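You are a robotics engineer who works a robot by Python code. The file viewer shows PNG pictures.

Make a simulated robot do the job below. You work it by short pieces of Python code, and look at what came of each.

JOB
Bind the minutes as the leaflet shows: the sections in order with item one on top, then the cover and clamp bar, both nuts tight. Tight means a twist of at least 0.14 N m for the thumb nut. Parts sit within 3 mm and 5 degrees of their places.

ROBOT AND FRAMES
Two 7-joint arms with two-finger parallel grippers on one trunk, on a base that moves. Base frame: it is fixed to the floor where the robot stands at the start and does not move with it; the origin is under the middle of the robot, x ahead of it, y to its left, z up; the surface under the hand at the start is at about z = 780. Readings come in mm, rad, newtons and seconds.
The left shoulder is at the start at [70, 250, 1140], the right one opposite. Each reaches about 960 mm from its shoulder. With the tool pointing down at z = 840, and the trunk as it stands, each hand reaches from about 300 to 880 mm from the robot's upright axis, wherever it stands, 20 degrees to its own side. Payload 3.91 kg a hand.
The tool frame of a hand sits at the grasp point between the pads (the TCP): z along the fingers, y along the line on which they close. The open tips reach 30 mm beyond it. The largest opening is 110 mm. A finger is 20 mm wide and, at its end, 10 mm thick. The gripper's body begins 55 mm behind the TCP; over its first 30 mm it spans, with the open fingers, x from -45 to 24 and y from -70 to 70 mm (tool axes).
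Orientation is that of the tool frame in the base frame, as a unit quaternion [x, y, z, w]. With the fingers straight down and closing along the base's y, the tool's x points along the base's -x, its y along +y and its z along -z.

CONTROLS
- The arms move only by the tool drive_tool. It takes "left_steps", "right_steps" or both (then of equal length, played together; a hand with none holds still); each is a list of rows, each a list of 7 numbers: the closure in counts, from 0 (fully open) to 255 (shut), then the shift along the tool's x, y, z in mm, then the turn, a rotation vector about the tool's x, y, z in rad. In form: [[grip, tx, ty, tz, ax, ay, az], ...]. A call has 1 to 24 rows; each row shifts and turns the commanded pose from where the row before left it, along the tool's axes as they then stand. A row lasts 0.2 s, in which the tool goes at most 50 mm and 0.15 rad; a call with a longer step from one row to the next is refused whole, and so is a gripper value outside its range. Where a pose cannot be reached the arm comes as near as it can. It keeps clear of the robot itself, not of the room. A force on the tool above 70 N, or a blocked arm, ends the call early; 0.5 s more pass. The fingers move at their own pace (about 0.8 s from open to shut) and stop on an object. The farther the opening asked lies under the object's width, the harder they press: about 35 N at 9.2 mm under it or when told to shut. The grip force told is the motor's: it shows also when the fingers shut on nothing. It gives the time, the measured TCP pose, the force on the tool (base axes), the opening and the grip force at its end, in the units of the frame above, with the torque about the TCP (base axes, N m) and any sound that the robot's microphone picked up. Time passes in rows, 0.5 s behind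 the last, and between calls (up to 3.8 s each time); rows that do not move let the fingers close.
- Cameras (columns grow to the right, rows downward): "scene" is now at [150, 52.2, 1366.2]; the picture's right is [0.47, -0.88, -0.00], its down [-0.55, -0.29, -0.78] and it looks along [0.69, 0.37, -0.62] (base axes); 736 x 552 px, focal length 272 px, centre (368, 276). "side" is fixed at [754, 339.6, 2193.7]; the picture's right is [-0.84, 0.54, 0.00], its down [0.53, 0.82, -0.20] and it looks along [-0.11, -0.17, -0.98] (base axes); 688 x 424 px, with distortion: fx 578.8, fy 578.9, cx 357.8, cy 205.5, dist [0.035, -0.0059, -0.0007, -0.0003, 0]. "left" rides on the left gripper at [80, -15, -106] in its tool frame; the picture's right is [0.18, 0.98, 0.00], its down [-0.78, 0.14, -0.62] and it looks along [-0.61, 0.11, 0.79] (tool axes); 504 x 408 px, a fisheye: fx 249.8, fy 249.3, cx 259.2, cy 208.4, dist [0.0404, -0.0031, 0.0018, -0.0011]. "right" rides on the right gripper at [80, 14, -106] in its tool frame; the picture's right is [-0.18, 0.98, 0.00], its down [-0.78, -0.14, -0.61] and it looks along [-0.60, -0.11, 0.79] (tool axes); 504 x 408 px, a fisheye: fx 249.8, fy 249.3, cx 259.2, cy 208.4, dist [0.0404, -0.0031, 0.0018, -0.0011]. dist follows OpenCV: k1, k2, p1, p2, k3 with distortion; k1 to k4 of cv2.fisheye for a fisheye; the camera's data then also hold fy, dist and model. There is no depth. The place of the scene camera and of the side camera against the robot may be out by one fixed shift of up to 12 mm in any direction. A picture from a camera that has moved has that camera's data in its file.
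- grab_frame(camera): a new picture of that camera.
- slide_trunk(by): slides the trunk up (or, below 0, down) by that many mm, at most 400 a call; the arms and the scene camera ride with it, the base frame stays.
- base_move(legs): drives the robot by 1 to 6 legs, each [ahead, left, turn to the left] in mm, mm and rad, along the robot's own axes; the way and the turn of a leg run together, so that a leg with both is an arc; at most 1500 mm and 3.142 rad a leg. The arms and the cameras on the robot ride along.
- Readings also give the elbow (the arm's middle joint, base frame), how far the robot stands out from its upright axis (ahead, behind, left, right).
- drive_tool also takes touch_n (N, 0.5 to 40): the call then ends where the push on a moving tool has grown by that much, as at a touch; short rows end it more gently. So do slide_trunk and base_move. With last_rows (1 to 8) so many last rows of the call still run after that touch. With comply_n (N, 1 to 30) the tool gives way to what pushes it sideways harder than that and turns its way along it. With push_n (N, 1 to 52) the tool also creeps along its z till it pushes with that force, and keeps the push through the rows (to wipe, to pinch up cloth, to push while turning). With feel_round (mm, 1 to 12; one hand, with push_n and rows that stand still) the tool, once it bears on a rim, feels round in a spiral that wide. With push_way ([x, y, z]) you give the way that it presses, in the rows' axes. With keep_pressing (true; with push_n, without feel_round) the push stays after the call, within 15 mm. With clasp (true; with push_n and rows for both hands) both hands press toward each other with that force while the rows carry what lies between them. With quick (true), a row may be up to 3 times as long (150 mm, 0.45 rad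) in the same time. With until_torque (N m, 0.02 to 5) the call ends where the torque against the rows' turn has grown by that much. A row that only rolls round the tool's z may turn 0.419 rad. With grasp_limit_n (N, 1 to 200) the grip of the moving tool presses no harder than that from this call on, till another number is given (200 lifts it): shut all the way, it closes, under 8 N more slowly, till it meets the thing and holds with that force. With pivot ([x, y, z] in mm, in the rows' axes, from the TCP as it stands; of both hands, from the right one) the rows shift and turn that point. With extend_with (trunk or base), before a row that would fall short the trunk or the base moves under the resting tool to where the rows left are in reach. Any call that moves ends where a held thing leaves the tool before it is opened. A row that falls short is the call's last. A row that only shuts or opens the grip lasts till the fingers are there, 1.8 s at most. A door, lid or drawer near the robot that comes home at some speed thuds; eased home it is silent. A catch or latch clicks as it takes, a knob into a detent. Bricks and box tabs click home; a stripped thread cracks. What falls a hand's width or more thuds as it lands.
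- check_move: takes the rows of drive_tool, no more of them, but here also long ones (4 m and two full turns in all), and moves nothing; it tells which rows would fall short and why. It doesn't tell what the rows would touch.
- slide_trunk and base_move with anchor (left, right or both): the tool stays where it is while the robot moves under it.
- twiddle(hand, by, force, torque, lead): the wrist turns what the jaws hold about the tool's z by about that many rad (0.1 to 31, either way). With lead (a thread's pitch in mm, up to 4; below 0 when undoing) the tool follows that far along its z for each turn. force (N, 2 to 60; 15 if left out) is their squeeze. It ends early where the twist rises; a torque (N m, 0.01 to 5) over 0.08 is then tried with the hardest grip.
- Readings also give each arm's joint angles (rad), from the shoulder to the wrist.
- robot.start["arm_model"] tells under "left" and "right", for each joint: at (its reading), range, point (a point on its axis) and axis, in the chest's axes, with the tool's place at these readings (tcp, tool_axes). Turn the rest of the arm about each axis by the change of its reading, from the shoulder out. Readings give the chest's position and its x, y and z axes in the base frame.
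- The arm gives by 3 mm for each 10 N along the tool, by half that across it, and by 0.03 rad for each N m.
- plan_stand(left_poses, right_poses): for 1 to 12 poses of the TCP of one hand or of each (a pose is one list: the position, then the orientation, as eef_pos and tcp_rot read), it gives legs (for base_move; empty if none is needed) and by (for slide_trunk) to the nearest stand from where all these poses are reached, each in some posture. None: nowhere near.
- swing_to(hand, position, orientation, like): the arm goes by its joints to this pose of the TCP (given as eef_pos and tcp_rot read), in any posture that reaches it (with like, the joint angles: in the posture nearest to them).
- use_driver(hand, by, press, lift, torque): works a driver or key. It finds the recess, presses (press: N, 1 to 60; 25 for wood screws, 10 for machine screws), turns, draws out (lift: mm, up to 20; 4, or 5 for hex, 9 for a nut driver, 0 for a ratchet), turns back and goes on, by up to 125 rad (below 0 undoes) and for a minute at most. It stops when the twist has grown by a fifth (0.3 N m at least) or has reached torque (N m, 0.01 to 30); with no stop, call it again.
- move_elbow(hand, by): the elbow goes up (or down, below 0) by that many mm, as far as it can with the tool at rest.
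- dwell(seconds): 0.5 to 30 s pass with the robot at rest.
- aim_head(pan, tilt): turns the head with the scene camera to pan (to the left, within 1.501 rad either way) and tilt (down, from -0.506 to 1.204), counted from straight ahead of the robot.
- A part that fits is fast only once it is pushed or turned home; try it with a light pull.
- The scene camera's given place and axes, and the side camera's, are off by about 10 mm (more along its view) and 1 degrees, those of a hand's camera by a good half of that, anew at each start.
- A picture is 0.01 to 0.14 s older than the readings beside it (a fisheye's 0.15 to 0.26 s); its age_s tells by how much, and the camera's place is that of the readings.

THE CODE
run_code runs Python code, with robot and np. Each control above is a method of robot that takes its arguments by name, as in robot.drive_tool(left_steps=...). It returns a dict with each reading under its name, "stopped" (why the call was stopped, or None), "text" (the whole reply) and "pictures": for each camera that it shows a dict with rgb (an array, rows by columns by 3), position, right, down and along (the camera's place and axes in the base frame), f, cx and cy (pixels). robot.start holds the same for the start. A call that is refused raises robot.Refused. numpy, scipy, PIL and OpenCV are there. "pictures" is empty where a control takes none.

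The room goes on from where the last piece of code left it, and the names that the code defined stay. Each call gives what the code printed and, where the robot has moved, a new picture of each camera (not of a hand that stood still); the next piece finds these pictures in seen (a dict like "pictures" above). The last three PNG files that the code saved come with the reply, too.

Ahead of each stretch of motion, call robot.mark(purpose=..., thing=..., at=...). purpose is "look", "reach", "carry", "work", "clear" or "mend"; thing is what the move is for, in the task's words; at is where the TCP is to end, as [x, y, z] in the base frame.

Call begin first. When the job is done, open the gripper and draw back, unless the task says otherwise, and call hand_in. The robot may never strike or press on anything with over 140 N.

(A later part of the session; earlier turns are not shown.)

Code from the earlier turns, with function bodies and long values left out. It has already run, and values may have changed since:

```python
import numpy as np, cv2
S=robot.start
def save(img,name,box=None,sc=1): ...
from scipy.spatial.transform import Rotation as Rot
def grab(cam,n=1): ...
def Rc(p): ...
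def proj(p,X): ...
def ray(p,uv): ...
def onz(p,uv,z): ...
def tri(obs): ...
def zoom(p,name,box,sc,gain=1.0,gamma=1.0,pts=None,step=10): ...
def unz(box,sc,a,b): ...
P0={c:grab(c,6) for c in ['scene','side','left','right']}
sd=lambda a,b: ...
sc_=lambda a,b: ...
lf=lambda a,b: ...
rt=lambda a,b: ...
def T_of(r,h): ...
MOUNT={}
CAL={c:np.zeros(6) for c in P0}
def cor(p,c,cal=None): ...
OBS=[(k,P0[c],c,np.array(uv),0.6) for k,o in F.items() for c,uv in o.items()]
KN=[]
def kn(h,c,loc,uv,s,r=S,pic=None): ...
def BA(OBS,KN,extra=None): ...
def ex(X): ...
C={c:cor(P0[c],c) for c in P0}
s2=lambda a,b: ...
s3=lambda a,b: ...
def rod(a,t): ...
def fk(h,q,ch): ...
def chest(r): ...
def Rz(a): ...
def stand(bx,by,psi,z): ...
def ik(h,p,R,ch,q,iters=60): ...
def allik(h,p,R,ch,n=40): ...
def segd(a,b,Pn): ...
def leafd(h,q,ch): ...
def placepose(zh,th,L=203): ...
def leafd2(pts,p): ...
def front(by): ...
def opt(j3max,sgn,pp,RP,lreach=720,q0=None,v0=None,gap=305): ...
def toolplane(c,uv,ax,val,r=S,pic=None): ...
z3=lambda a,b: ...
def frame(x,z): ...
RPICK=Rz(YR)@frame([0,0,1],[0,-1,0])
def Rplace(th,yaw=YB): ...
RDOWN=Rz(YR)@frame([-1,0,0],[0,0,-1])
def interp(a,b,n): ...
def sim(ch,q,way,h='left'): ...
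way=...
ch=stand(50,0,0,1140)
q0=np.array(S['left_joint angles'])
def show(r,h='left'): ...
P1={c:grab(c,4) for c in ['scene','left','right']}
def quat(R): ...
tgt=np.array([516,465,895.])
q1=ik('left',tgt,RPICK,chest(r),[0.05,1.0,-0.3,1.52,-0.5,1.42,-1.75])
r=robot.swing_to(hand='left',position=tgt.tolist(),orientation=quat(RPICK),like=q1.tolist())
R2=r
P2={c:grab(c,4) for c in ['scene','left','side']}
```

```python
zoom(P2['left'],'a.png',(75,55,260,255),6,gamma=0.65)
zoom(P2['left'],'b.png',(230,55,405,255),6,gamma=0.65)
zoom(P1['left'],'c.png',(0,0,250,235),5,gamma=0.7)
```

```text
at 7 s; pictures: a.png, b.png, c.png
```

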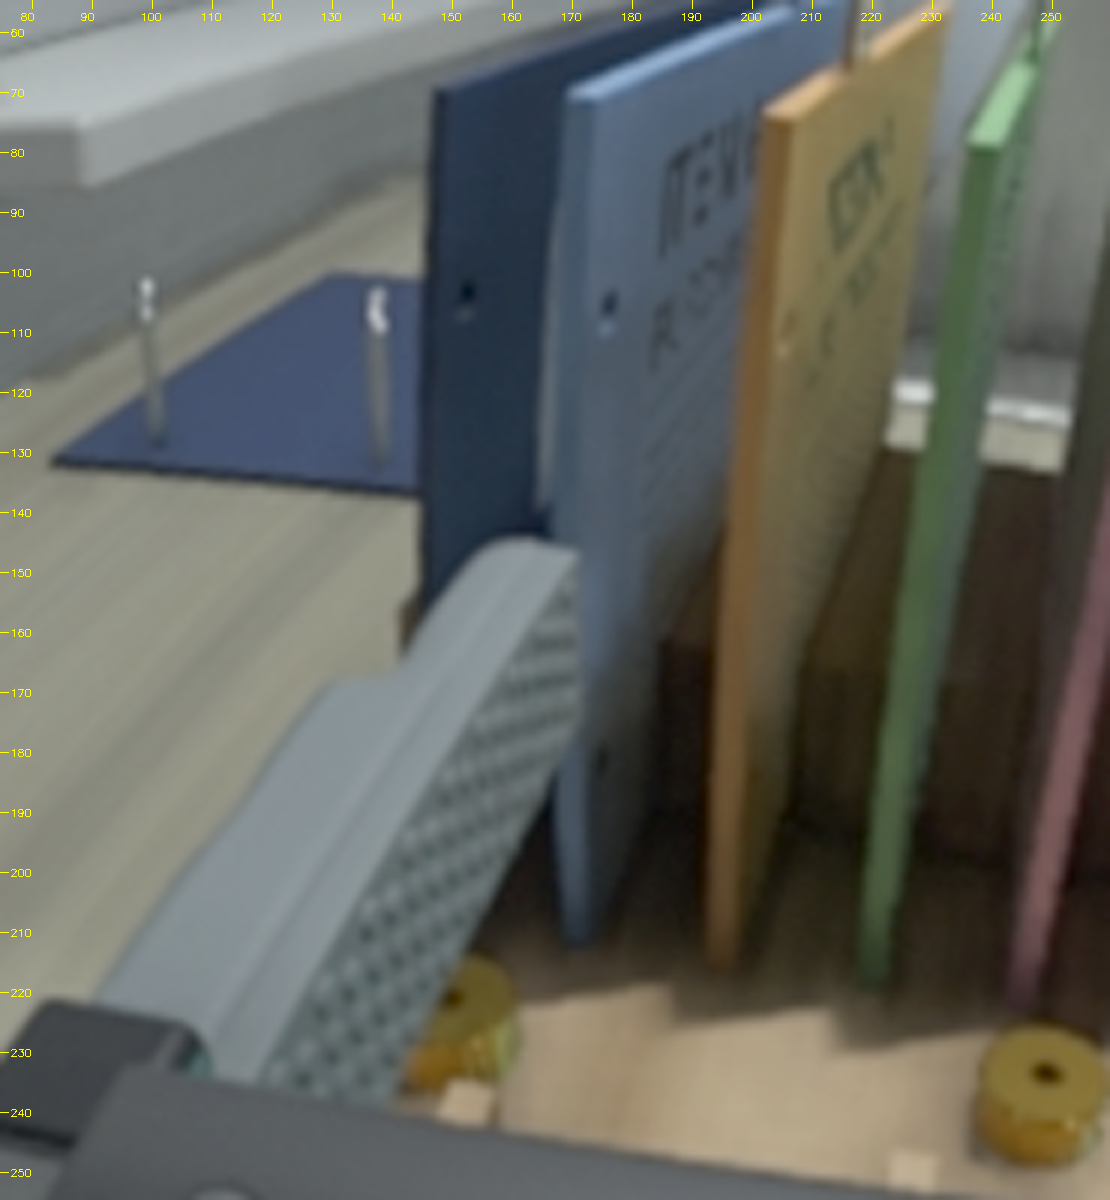

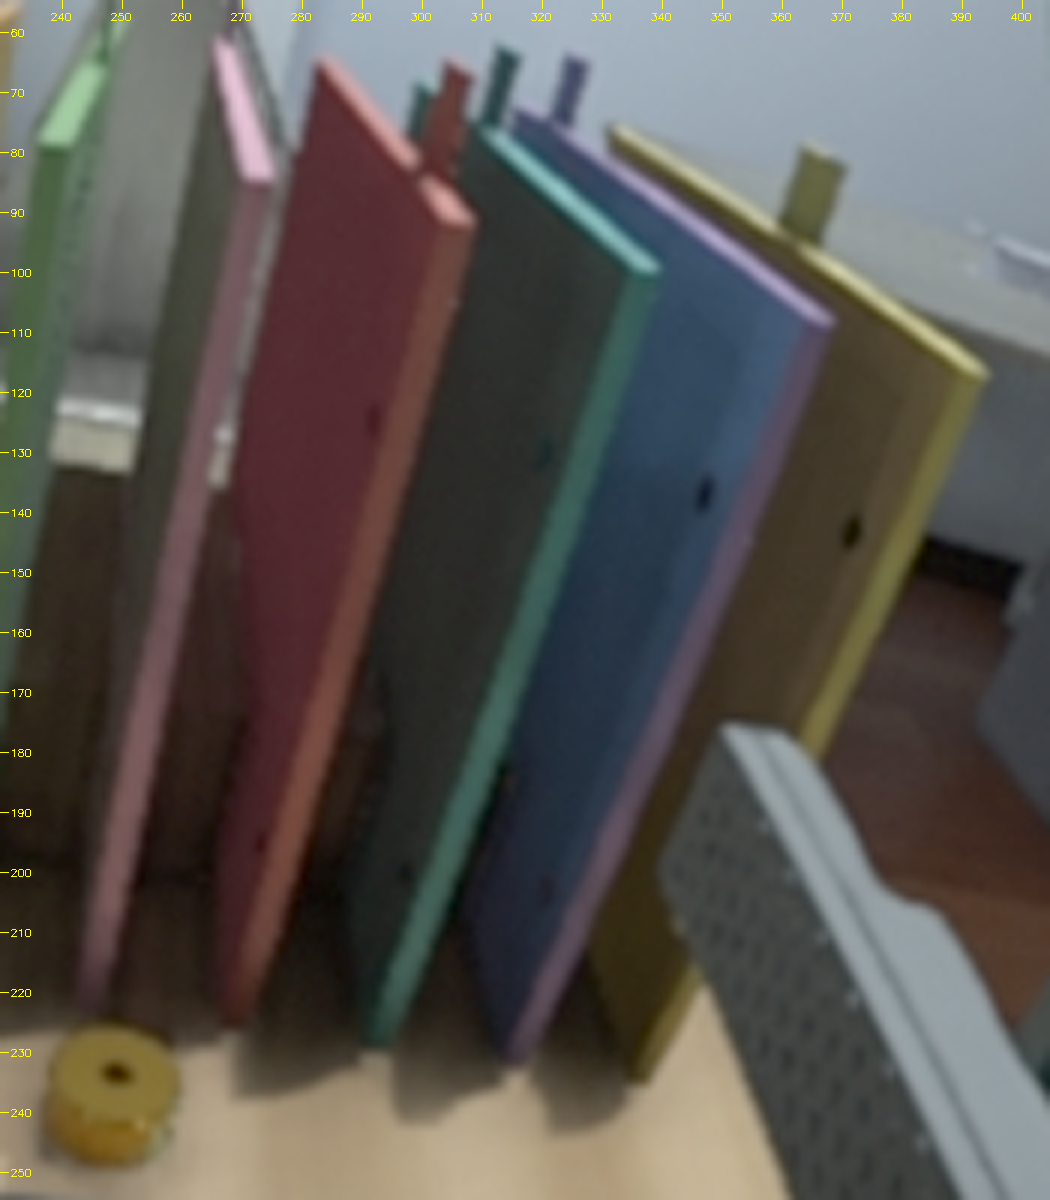

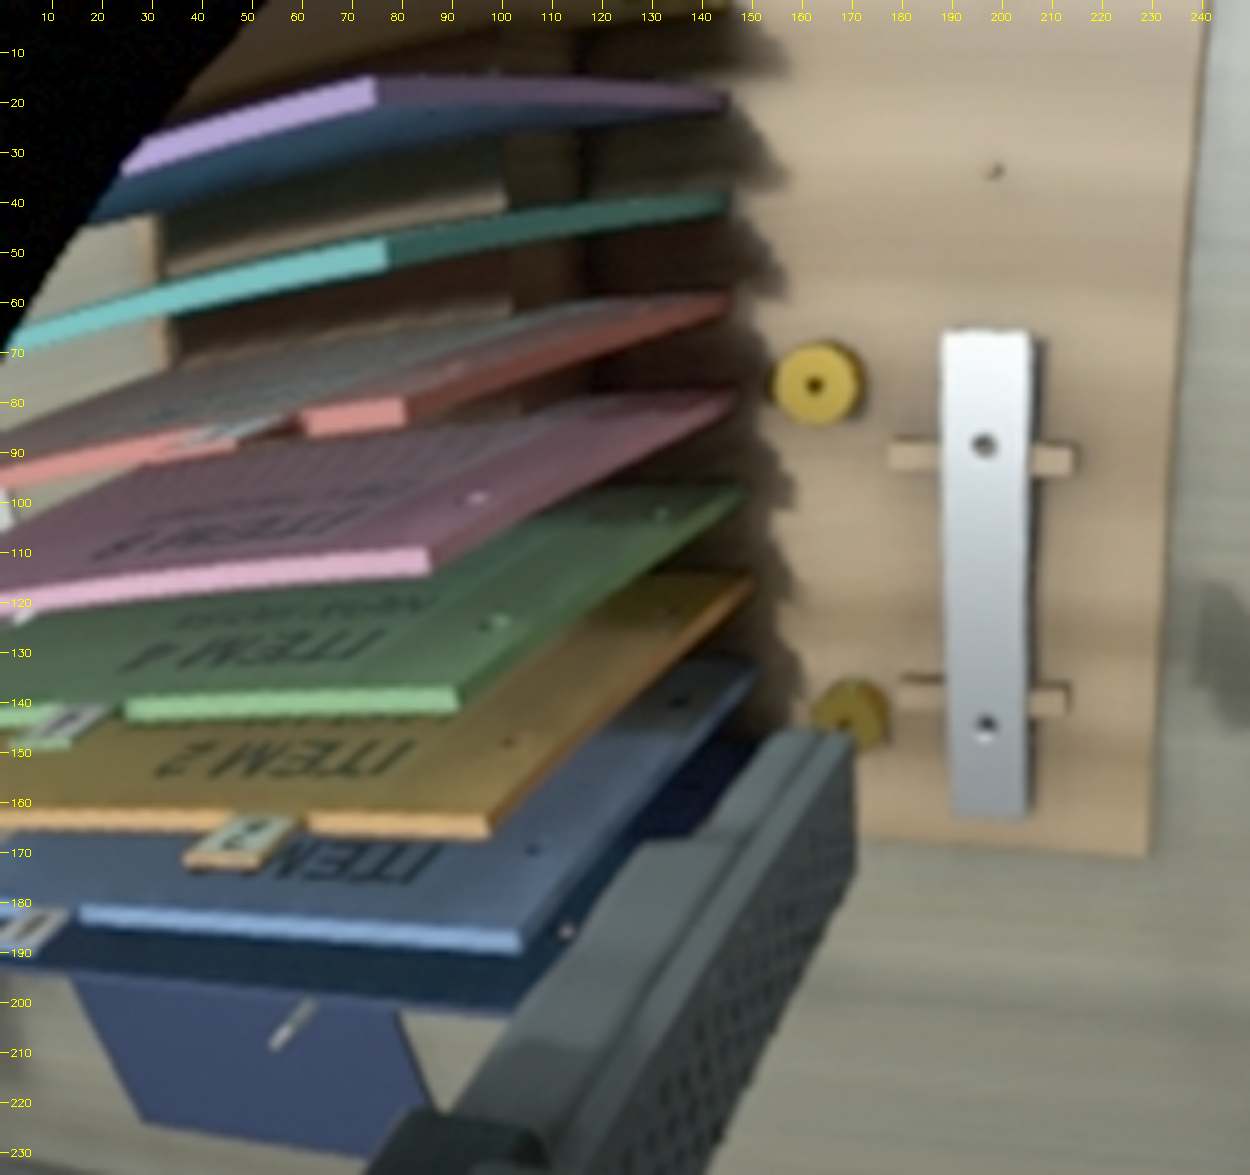

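```python
zoom(P1['right'],'a.png',(275,0,504,205),5,gamma=0.65)
zoom(P2['side'],'b.png',(228,190,345,312),9,gamma=0.6)
zoom(P0['left'],'c.png',(80,25,240,205),7,gamma=0.7)
```

```text
at 7 s; pictures: a.png, b.png, c.png
```

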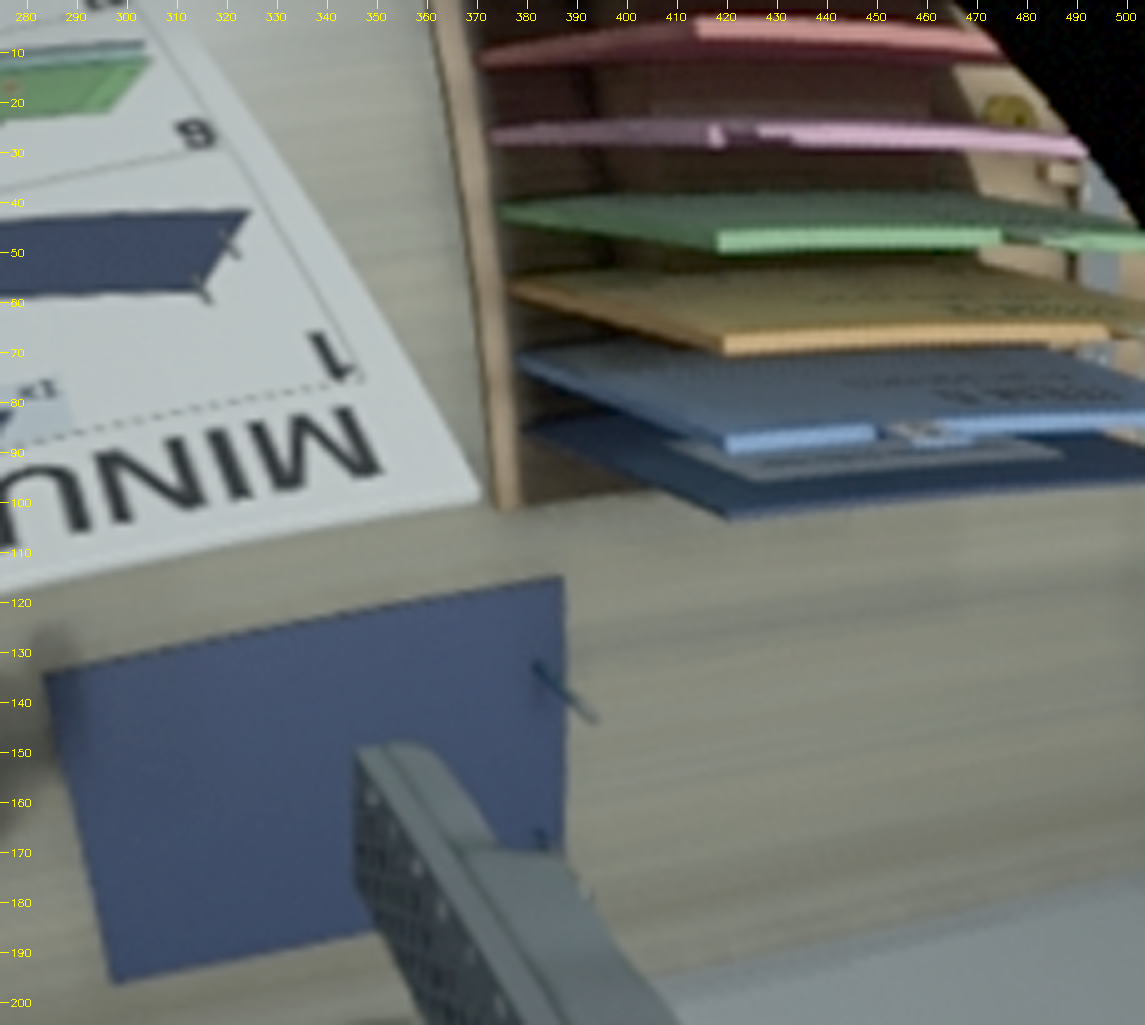

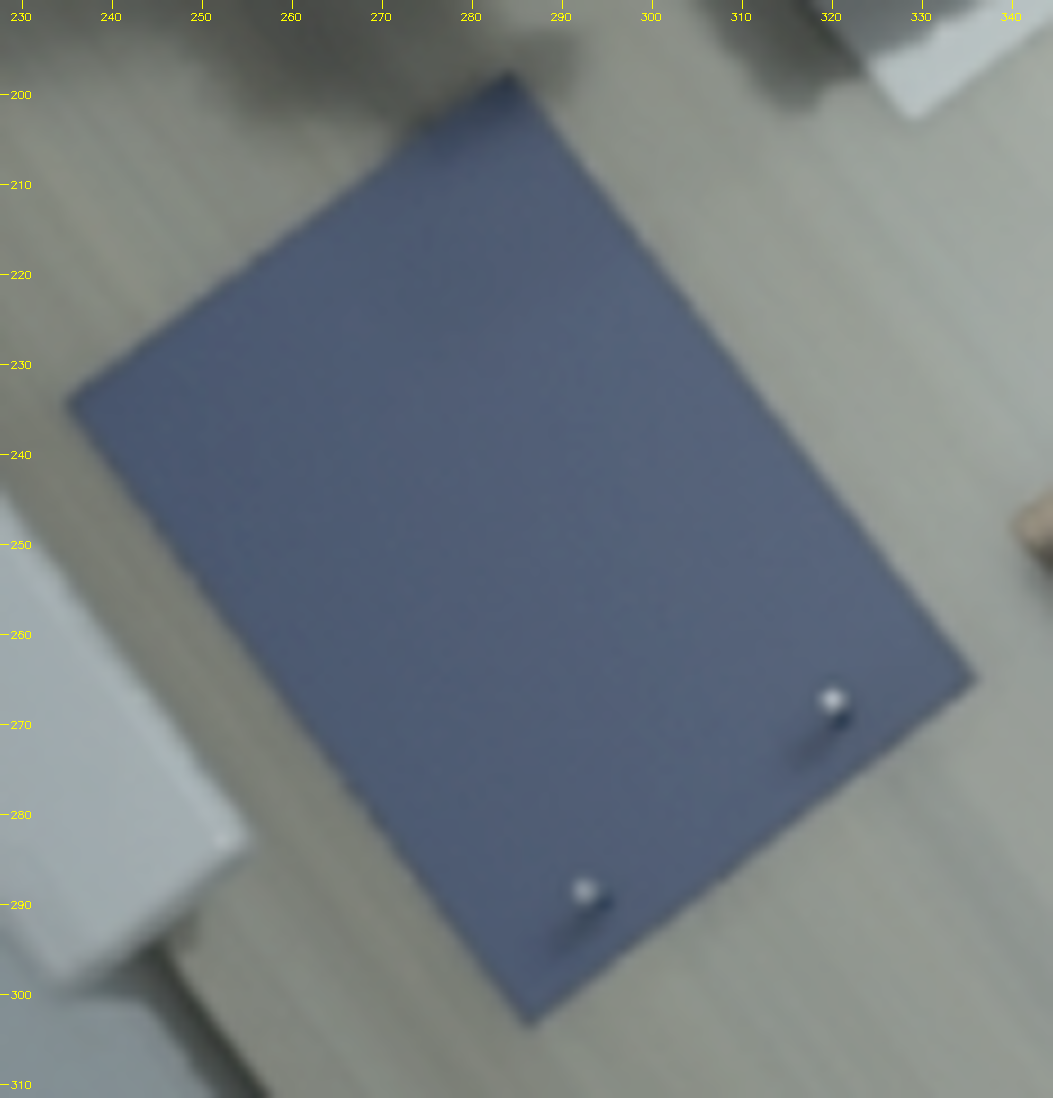

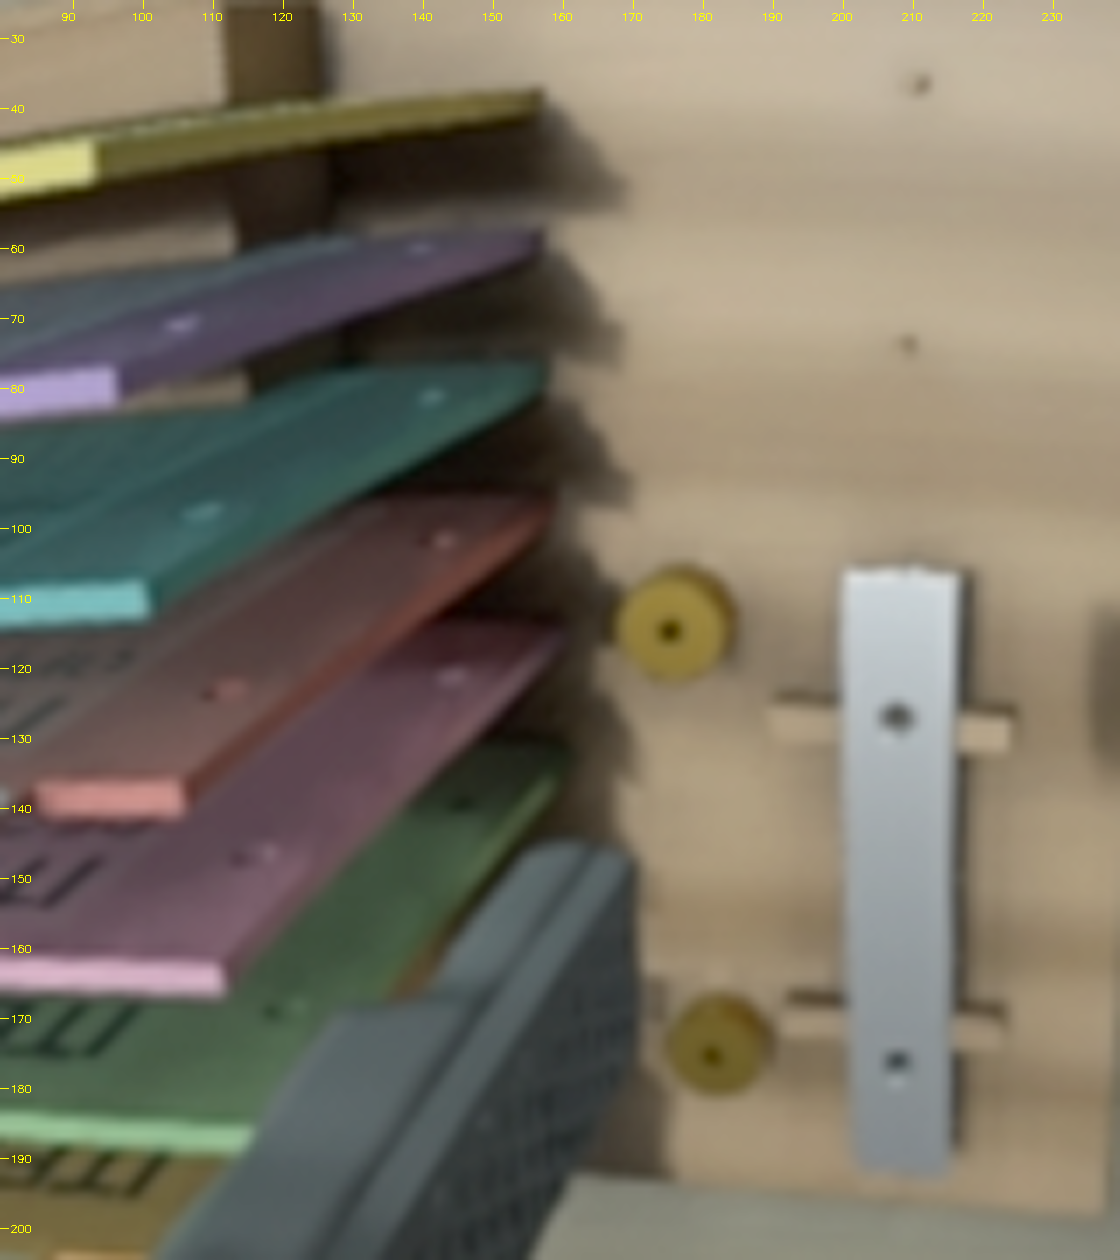

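```python
def add(pic,c,box,sc,d,s=0.5):
    for k,ab in d.items(): OBS.append((k,pic,c,unz(box,sc,*ab),s))
add(P2['left'],'left',(75,55),6,{'covL':(440,94),'bluL':(581,98),'oraL':(778,117),'greL':(984,144),'bluB':(578,948),'oraB':(721,970),'greB':(873,992),'nut2':(455,997),'nut1':(1047,1073),'post2':(147,278),'post1':(379,288),'foot2':(158,444),'foot1':(381,463),'base_fl':(50,458),'base_fr':(330,273)})
add(P2['left'],'left',(230,55),6,{'pinL':(258,179),'redL':(458,222),'teaL':(645,269),'purL':(820,322),'yelL':(976,375),'redB':(233,1027),'teaB':(377,1050),'purB':(513,1066),'yelB':(637,1082),'redR':(323,58)})
add(P1['left'],'left',(0,0),5,{'purL':(376,89),'teaL':(387,252),'redL':(404,410),'pinL':(430,560),'greL':(457,698),'oraL':(490,826),'bluL':(521,942),'purB':(730,100),'teaB':(730,200),'redB':(734,301),'pinB':(738,398),'greB':(745,492),'oraB':(752,585),'bluB':(758,672),'dot2':(994,171),'nut1':(815,385),'nut2':(844,724),'bh1':(984,445),'bh2':(987,727),'tray_fl':(1151,856),'post2':(271,1049),'base_fr':(142,1121)})
add(P0['left'],'left',(80,25),7,{'yelB':(544,100),'purB':(544,239),'teaB':(549,373),'redB':(557,504),'pinB':(566,632),'greB':(574,755)})
add(P1['right'],'right',(275,0),5,{'base_nl':(563,575),'base_nr':(43,674),'base_fr':(113,985),'post1':(597,722),'foot1':(535,664),'foot2':(538,832),'redR':(696,29),'pinR':(708,135),'greR':(717,240),'oraR':(722,345),'bluR':(726,443),'covR':(728,519),'tray_fr':(497,512),'leafTL':(482,498)},0.6)
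add(P2['side'],'side',(228,190),9,{'base_nr':(512,68),'base_nl':(979,680),'base_fl':(528,1029),'base_fr':(63,404),'post1':(832,699),'post2':(584,890)},0.4)
KN[:]=[k for k in KN if k[2]!='left']
for loc,ab,bx in [((10,-55,30),(578,548),(75,55)),((-10,-55,30),(577,722),(75,55)),((10,55,30),(722,724),(230,55)),((-10,55,30),(658,880),(230,55))]: kn('left','left',loc,unz(bx,6,*ab),1.2,R2,P2['left'])
def ex(X):
    r=[]
    for grp in (['tray_nl','tray_fl','tray_fr','dot1','dot2']+[k for k in X if k[-1]=='B' and len(k)==4],[k for k in X if k[-1] in'LR' and len(k)==4],['base_nl','base_fl','base_fr','base_nr','foot1','foot2'],['post1','post2']):
        z=np.array([X[k][2] for k in grp]); r+=list((z-z.mean())/0.4)
    for i in '12': r+=list((X['post'+i]-X['foot'+i])[:2]/0.3)
    return r
X=BA(OBS,KN,ex)
for k in sorted(X): print(k,X[k],[float(np.round(np.linalg.norm(proj(cor(p,c),X[k])[0]-uv),1)) for n,p,c,uv,s in OBS if n==k])
print(CAL['left'][:3]@MOUNT['left'][1].T)
```

```text
scene [-5.2 -1.7 -1.2] [-0.4 -0.2  0.2]
side [-12.8  -1.5   8.9] [0.2 1.  0.4]
left [-2.4  0.4  7.2] [-0.6  0.3 -0.1]
right [-0.6  1.4  0.8] [0.2 0.1 0. ]
rms 3.3871903329229065
base_fl [856.5 203.2 787. ] [0.3, 0.7, 0.6, 0.2]
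base_fr [872.4  -6.7 786.9] [0.6, 0.6, 0.5, 0.5, 0.4, 0.3]
base_nl [706.8 191.8 787.1] [0.3, 0.3, 0.7, 0.3]
base_nr [722.6 -19.3 787.1] [0.2, 0.1]
bh1 [526.5 440.7 806.3] [0.3, 0.5, 0.4]
bh2 [606.3 447.1 805.2] [0.1, 0.3, 0.3]
bluB [602.2 374.6 792.3] [0.7, 0.9]
bluL [602.8 373.8 936.2] [0.1, 0.6, 0.4, 0.3]
bluR [619.5 167.  936.3] [0.7, 0.6, 1.0, 0.8]
covL [623.4 374.1 935.7] [0.9, 0.4, 0.8]
covR [639.7 168.9 936.3] [0.5, 0.3, 0.8, 0.6]
dot1 [409.1 429.2 792.4] [0.9, 0.5, 0.2]
dot2 [457.4 432.9 792.4] [0.1, 0.4, 0.5, 0.4]
foot1 [743.6 181.  787.2] [0.4, 0.5]
foot2 [822.2 186.6 787.2] [0.7, 1.2]
greB [548.6 370.7 792.4] [0.5, 0.1, 0.6]
greL [549.2 369.1 936.2] [0.0, 0.3, 0.2, 0.3]
greR [565.9 162.8 936.3] [0.6, 0.6, 1.0, 1.1]
leafBL [450.4  38.5 786.8] [0.2, 0.4, 0.5]
leafTL [ 600.9   48.8 1045. ] [0.5, 1.3, 0.6, 1.1]
nut1 [515.7 394.  803.3] [0.1, 0.3, 0.2, 0.6]
nut2 [612.  404.5 802.9] [0.5, 0.3, 0.3, 0.1]
oraB [575.6 373.  792.4] [0.4, 0.5]
oraL [576.  371.7 936.2] [0.2, 0.5, 0.1, 0.1]
oraR [592.9 164.8 936.2] [1.0, 0.5, 0.9, 0.7]
pinB [522.2 368.4 792.4] [0.3, 0.3]
pinL [522.7 367.7 936.4] [0.3, 1.1, 0.1, 0.2, 0.8]
pinR [539.  160.5 936.3] [0.8, 0.5, 1.2, 1.0]
post1 [743.5 181.  842.2] [0.3, 0.4, 0.5, 0.6, 1.3, 0.3]
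post2 [822.1 186.5 841.9] [0.4, 0.5, 0.1, 33.4, 0.3]
purB [442.7 361.5 792.5] [0.3, 0.9, 0.8]
purL [442.4 361.1 936.3] [0.7, 1.9, 0.1, 0.2, 1.6]
purR [459.1 154.9 936.2] [0.2, 0.2]
redB [495.9 365.9 792.5] [0.6, 0.5, 0.3]
redL [495.9 365.2 936.4] [0.3, 1.3, 0.2, 0.2, 1.0]
redR [512.7 158.3 936.4] [0.7, 0.3, 0.8, 0.6, 1.4]
teaB [469.1 363.7 792.4] [0.1, 0.7, 0.5]
teaL [469.3 363.3 936.4] [0.2, 1.1, 0.1, 0.5, 1.4]
teaR [486.2 156.2 936.1] [0.8, 0.1, 0.6]
tray_fl [648.4 497.3 792.3] [0.8, 0.6, 0.3, 0.7]
tray_fr [676.3 161.  792.3] [0.7, 0.8, 0.3, 0.3]
tray_nl [376.7 474.2 792.3] [1.5, 0.4]
yelB [417.3 359.5 792.5] [0.4, 0.3]
yelL [416.5 359.5 936.3] [0.7, 1.1, 0.4, 0.6]
yelR [431.4 152.4 936.2] [0.2, 0.2]
[-5.1 -1.5  5.5]
at 7 s; pictures: none, as the robot has not moved
```

```python
OBS[:]=[(('post1' if (k=='post2' and p is P1['left']) else k),p,c,uv,s) for k,p,c,uv,s in OBS]
def rep(X):
    for k in sorted(X): print(k,X[k],[float(np.round(np.linalg.norm(proj(cor(p,c),X[k])[0]-uv),1)) for n,p,c,uv,s in OBS if n==k])
    print('known',[np.round(proj(cor(p,c),Y)[0]-uv,1).tolist() for Y,p,c,uv,s in KN])
X=BA(OBS,KN,ex); rep(X)
```

```text
scene [-5.  -1.2 -1.3] [-0.4 -0.2  0.2]
side [-11.2  -1.1   8.1] [0.2 0.9 0.3]
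left [-2.   0.5  7.3] [-0.6  0.2 -0.1]
right [-0.7  1.2  0.8] [0.1 0.1 0. ]
rms 0.758549080381729
base_fl [857.  203.4 787.2] [0.3, 0.7, 0.6, 0.2]
base_fr [873.   -6.8 787.2] [0.5, 0.6, 0.6, 0.7, 0.4, 0.3]
base_nl [707.2 191.8 787.3] [0.2, 0.3, 0.6, 0.3]
base_nr [723.2 -19.4 787.3] [0.2, 0.1]
bh1 [526.5 440.6 806.1] [0.3, 0.6, 0.4]
bh2 [606.3 446.9 805.2] [0.1, 0.4, 0.3]
bluB [602.4 374.2 792. ] [0.7, 0.8]
bluL [602.8 373.7 936.2] [0.1, 0.6, 0.3, 0.3]
bluR [619.7 167.  936.2] [0.7, 0.6, 1.0, 0.8]
covL [623.4 374.1 935.7] [0.8, 0.4, 0.7]
covR [640.  169.  936.2] [0.5, 0.3, 0.8, 0.5]
dot1 [409.  429.  792.1] [0.9, 0.5, 0.2]
dot2 [457.4 432.8 792.1] [0.1, 0.4, 0.5, 0.5]
foot1 [743.9 180.9 787.5] [0.4, 0.5]
foot2 [823.1 187.3 787.5] [0.4, 0.9]
greB [548.7 370.3 792.1] [0.4, 0.1, 0.6]
greL [549.1 369.  936.2] [0.1, 0.3, 0.2, 0.3]
greR [566.1 162.7 936.2] [0.6, 0.6, 1.0, 1.1]
leafBL [450.9  38.2 786.8] [0.3, 0.4, 0.5]
leafTL [ 601.    48.8 1045. ] [0.6, 1.3, 0.5, 1.2]
nut1 [515.7 393.7 803. ] [0.0, 0.3, 0.3, 0.6]
nut2 [612.2 404.2 802.6] [0.5, 0.3, 0.3, 0.1]
oraB [575.8 372.6 792. ] [0.4, 0.4]
oraL [576.  371.6 936.1] [0.2, 0.5, 0.1, 0.1]
oraR [593.1 164.7 936.2] [1.0, 0.5, 0.9, 0.7]
pinB [522.2 368.  792.1] [0.3, 0.3]
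pinL [522.6 367.6 936.3] [0.3, 1.1, 0.1, 0.2, 0.8]
pinR [539.2 160.4 936.2] [0.7, 0.5, 1.2, 1.0]
post1 [743.8 180.9 842.6] [0.4, 0.5, 0.6, 0.5, 0.4, 1.3, 0.2]
post2 [823.  187.2 842.4] [0.1, 0.7, 0.5, 0.2]
purB [442.7 361.2 792.2] [0.3, 1.0, 0.8]
purL [442.3 361.  936.2] [0.7, 1.9, 0.1, 0.2, 1.7]
purR [459.3 154.7 936.2] [0.2, 0.2]
redB [495.9 365.6 792.1] [0.6, 0.5, 0.3]
redL [495.9 365.1 936.3] [0.3, 1.3, 0.2, 0.2, 1.1]
redR [512.9 158.2 936.3] [0.7, 0.3, 0.8, 0.6, 1.4]
teaB [469.1 363.4 792.1] [0.2, 0.8, 0.5]
teaL [469.2 363.2 936.3] [0.2, 1.1, 0.1, 0.4, 1.5]
teaR [486.5 156.  936.1] [0.8, 0.2, 0.6]
tray_fl [648.5 497.1 792. ] [0.7, 0.7, 0.3, 0.6]
tray_fr [676.9 161.  792. ] [0.6, 0.8, 0.3, 0.4]
tray_nl [376.7 474.1 791.9] [1.5, 0.4]
yelB [417.3 359.2 792.2] [0.4, 0.3]
yelL [416.5 359.4 936.1] [0.8, 1.1, 0.5, 0.6]
yelR [431.6 152.2 936.2] [0.2, 0.2]
known [[0.2, -0.9], [0.0, 0.4], [-1.6, -0.6], [-1.1, 1.1], [1.8, -0.5], [0.8, -1.4], [0.8, 1.0], [0.7, 0.4], [2.2, 0.8], [2.5, 0.4], [0.2, 0.6], [-0.1, -0.6]]
at 7 s; pictures: none, as the robot has not moved
```

```python
from scipy.interpolate import PchipInterpolator
def cnt(w): return float(np.clip(round(255*(1-w/110)),0,255))
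def rows_from(poses,p0,R0,grips):
    rows=[]; p,R=p0,R0
    for (p1,R1),g in zip(poses,grips):
        rows.append([g]+(R.T@(p1-p)).tolist()+Rot.from_matrix(R.T@R1).as_rotvec().tolist()); p,R=p1,R1
    return rows
def path(start,way,v=40,w=0.13,ease=True):
    pts=[start]+[(np.array(p,float),R) for p,R in way]
    rv=np.array([Rot.from_matrix(R@start[1].T).as_rotvec() for p,R in pts]); ps=np.array([p for p,R in pts])
    s=np.concatenate([[0],np.cumsum([max(np.linalg.norm(ps[i+1]-ps[i])/v,Rot.from_matrix(pts[i+1][1]@pts[i][1].T).magnitude()/w,1e-3) for i in range(len(pts)-1)])])
    f=PchipInterpolator(s,np.hstack([ps,rv])); n=max(1,int(np.ceil(s[-1]+(1 if ease else 0))))
    while True:
        wt=np.ones(n)
        if ease and n>=3: wt[0]=0.55; wt[-1]=0.4
        Y=f(np.cumsum(wt)/wt.sum()*s[-1]); poses=[(y[:3],Rot.from_rotvec(y[3:]).as_matrix()@start[1]) for y in Y]
        rr=np.array(rows_from(poses,*start,[0]*n))
        if np.linalg.norm(rr[:,1:4],axis=1).max()<49.5 and np.linalg.norm(rr[:,4:],axis=1).max()<0.148: return poses
        n+=1
G=0.
def go(way,grip=None,v=40,w=0.13,ease=True,still=0,check=False,**kw):
    global r,G
    st=T_of(r,'left'); poses=path(st,way,v,w,ease); g=G if grip is None else grip
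    gs=g(len(poses)) if callable(g) else [g]*len(poses)
    rows=rows_from(poses,*st,gs)+[[gs[-1],0,0,0,0,0,0]]*still
    if check: print(len(rows),robot.check_move(left_steps=rows[:24])['text']); return poses
    r=robot.drive_tool(left_steps=rows,**kw); G=gs[-1]; show(r)
    p,R=T_of(r,'left'); print('   rows',len(rows),'err',p-np.array(way[-1][0]),np.degrees(Rot.from_matrix(R@way[-1][1].T).as_rotvec()).round(2).tolist())
    return r
ZD=RPICK[:,2]
edge=np.array([522.4,367.8,863.])
tgt=edge-ZD*45
robot.mark(purpose='reach',thing='section item 8',at=(edge-ZD*5).tolist())
go([(tgt,RPICK)],grip=cnt(18),v=20)
R3=r; P3={c:grab(c,4) for c in ['left']}
zoom(P3['left'],'a.png',(60,0,440,290),4,gamma=0.65,step=20)
```

```text
t 8.4 stop None p [518.9 413.1 863.9] F [0.2, 0.2, 0.3] T [0.02, 0.01, -0.03] w 17.7 0.1
   q [-0.012, 1.068, -0.197, 1.573, -0.478, 1.389, -1.763] elb [136.2, 618.2, 945.6] chest [54.4, 21.6, 1140.1] []
   rows 5 err [0.3 0.5 0.9] [-0.1, -0.23, 0.14]
at 8 s; pictures: scene, left, side, a.png
```

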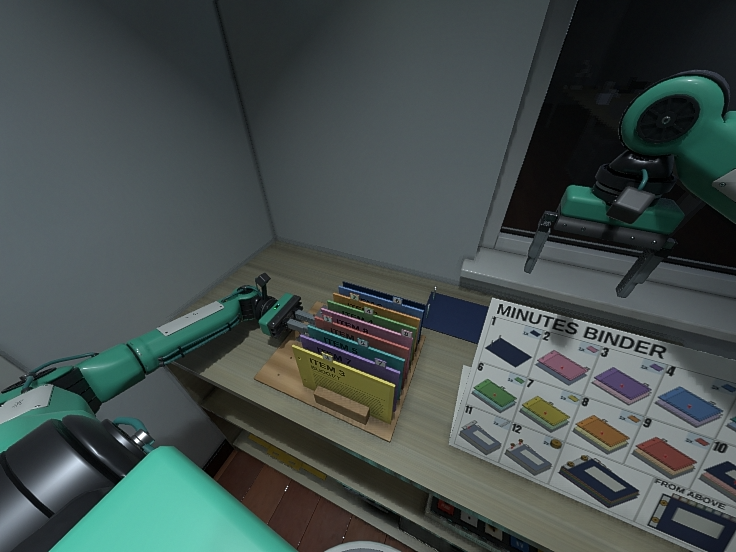

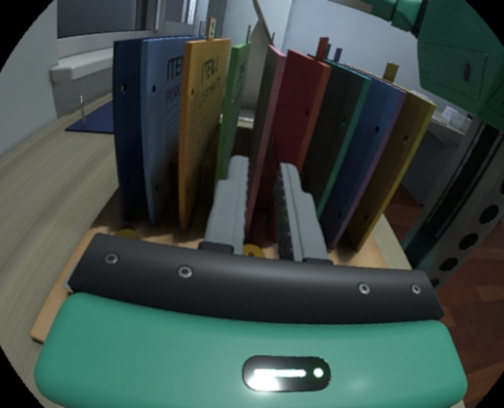

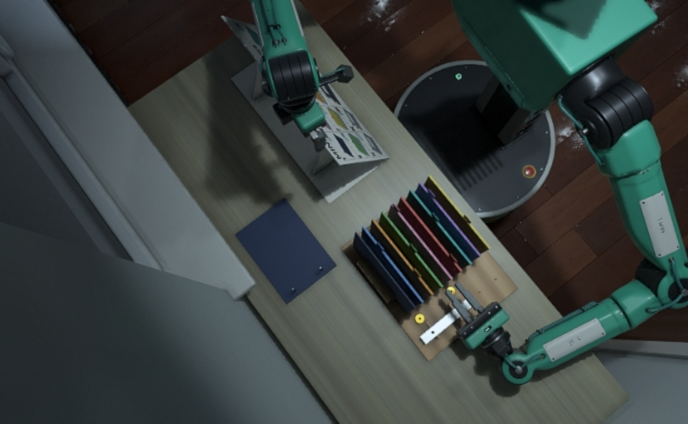

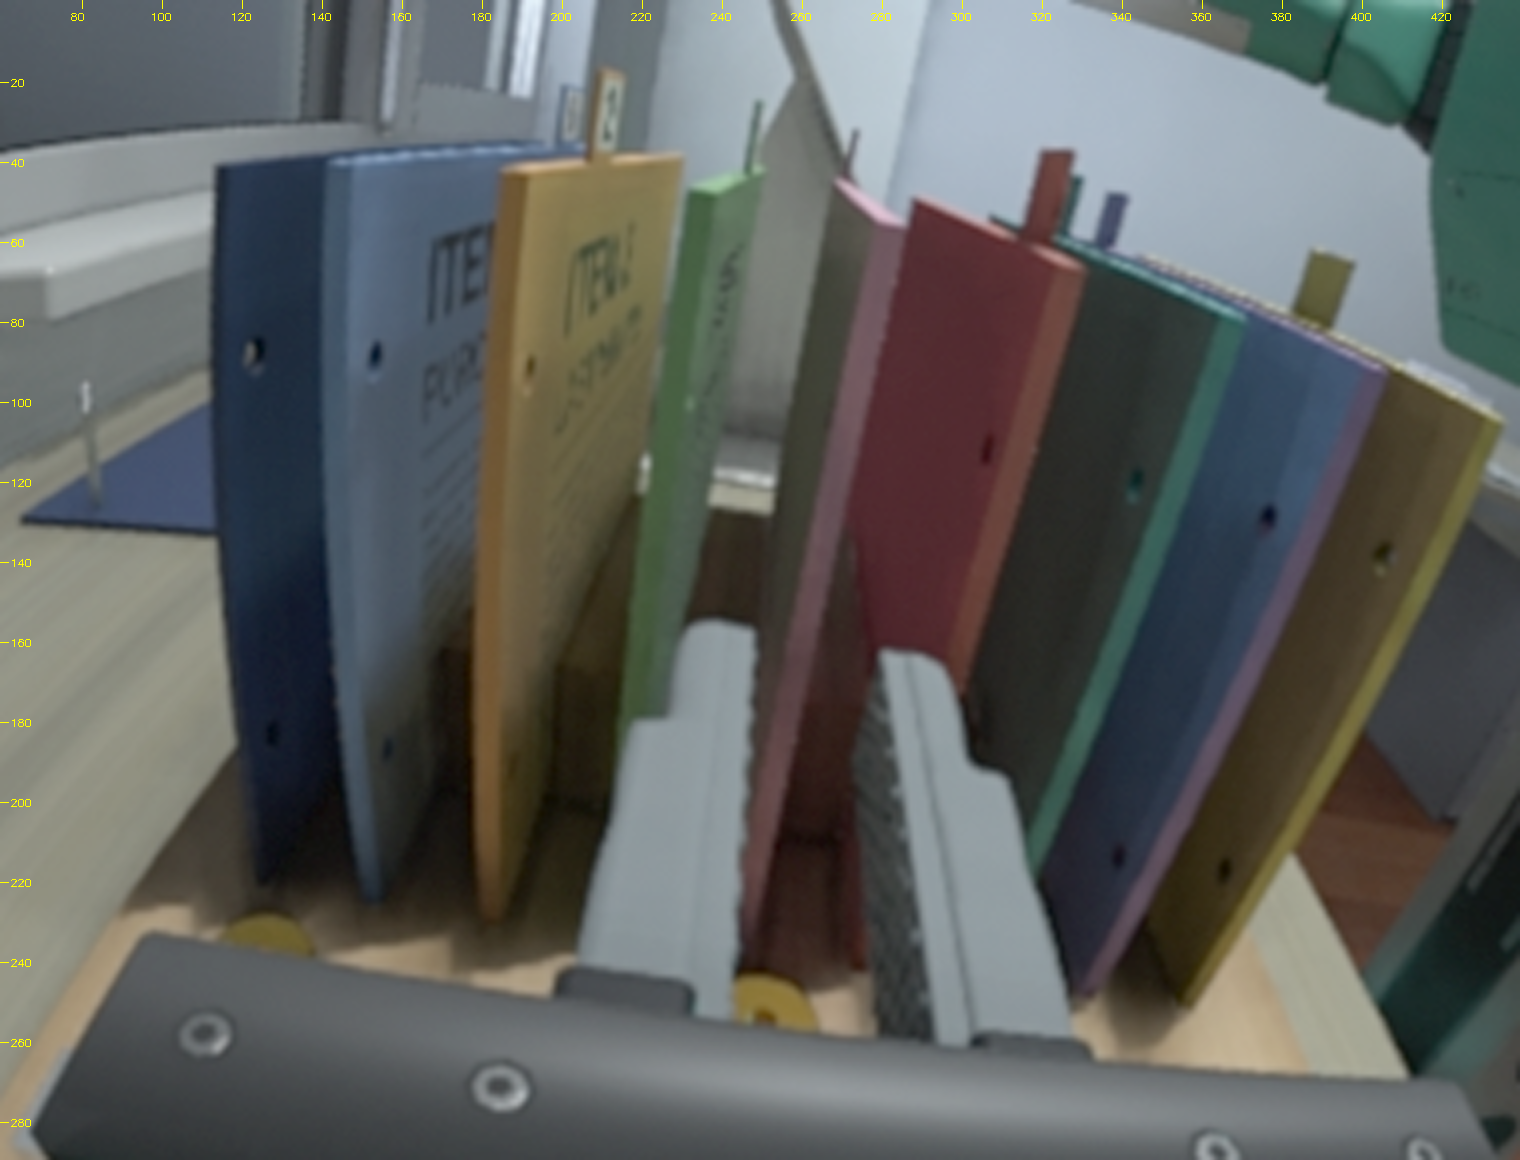

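```python
zoom(P3['left'],'a.png',(55,25,255,245),6,gamma=0.6)
zoom(P3['left'],'b.png',(240,35,445,265),6,gamma=0.6)
```

```text
at 8 s; pictures: a.png, b.png
```

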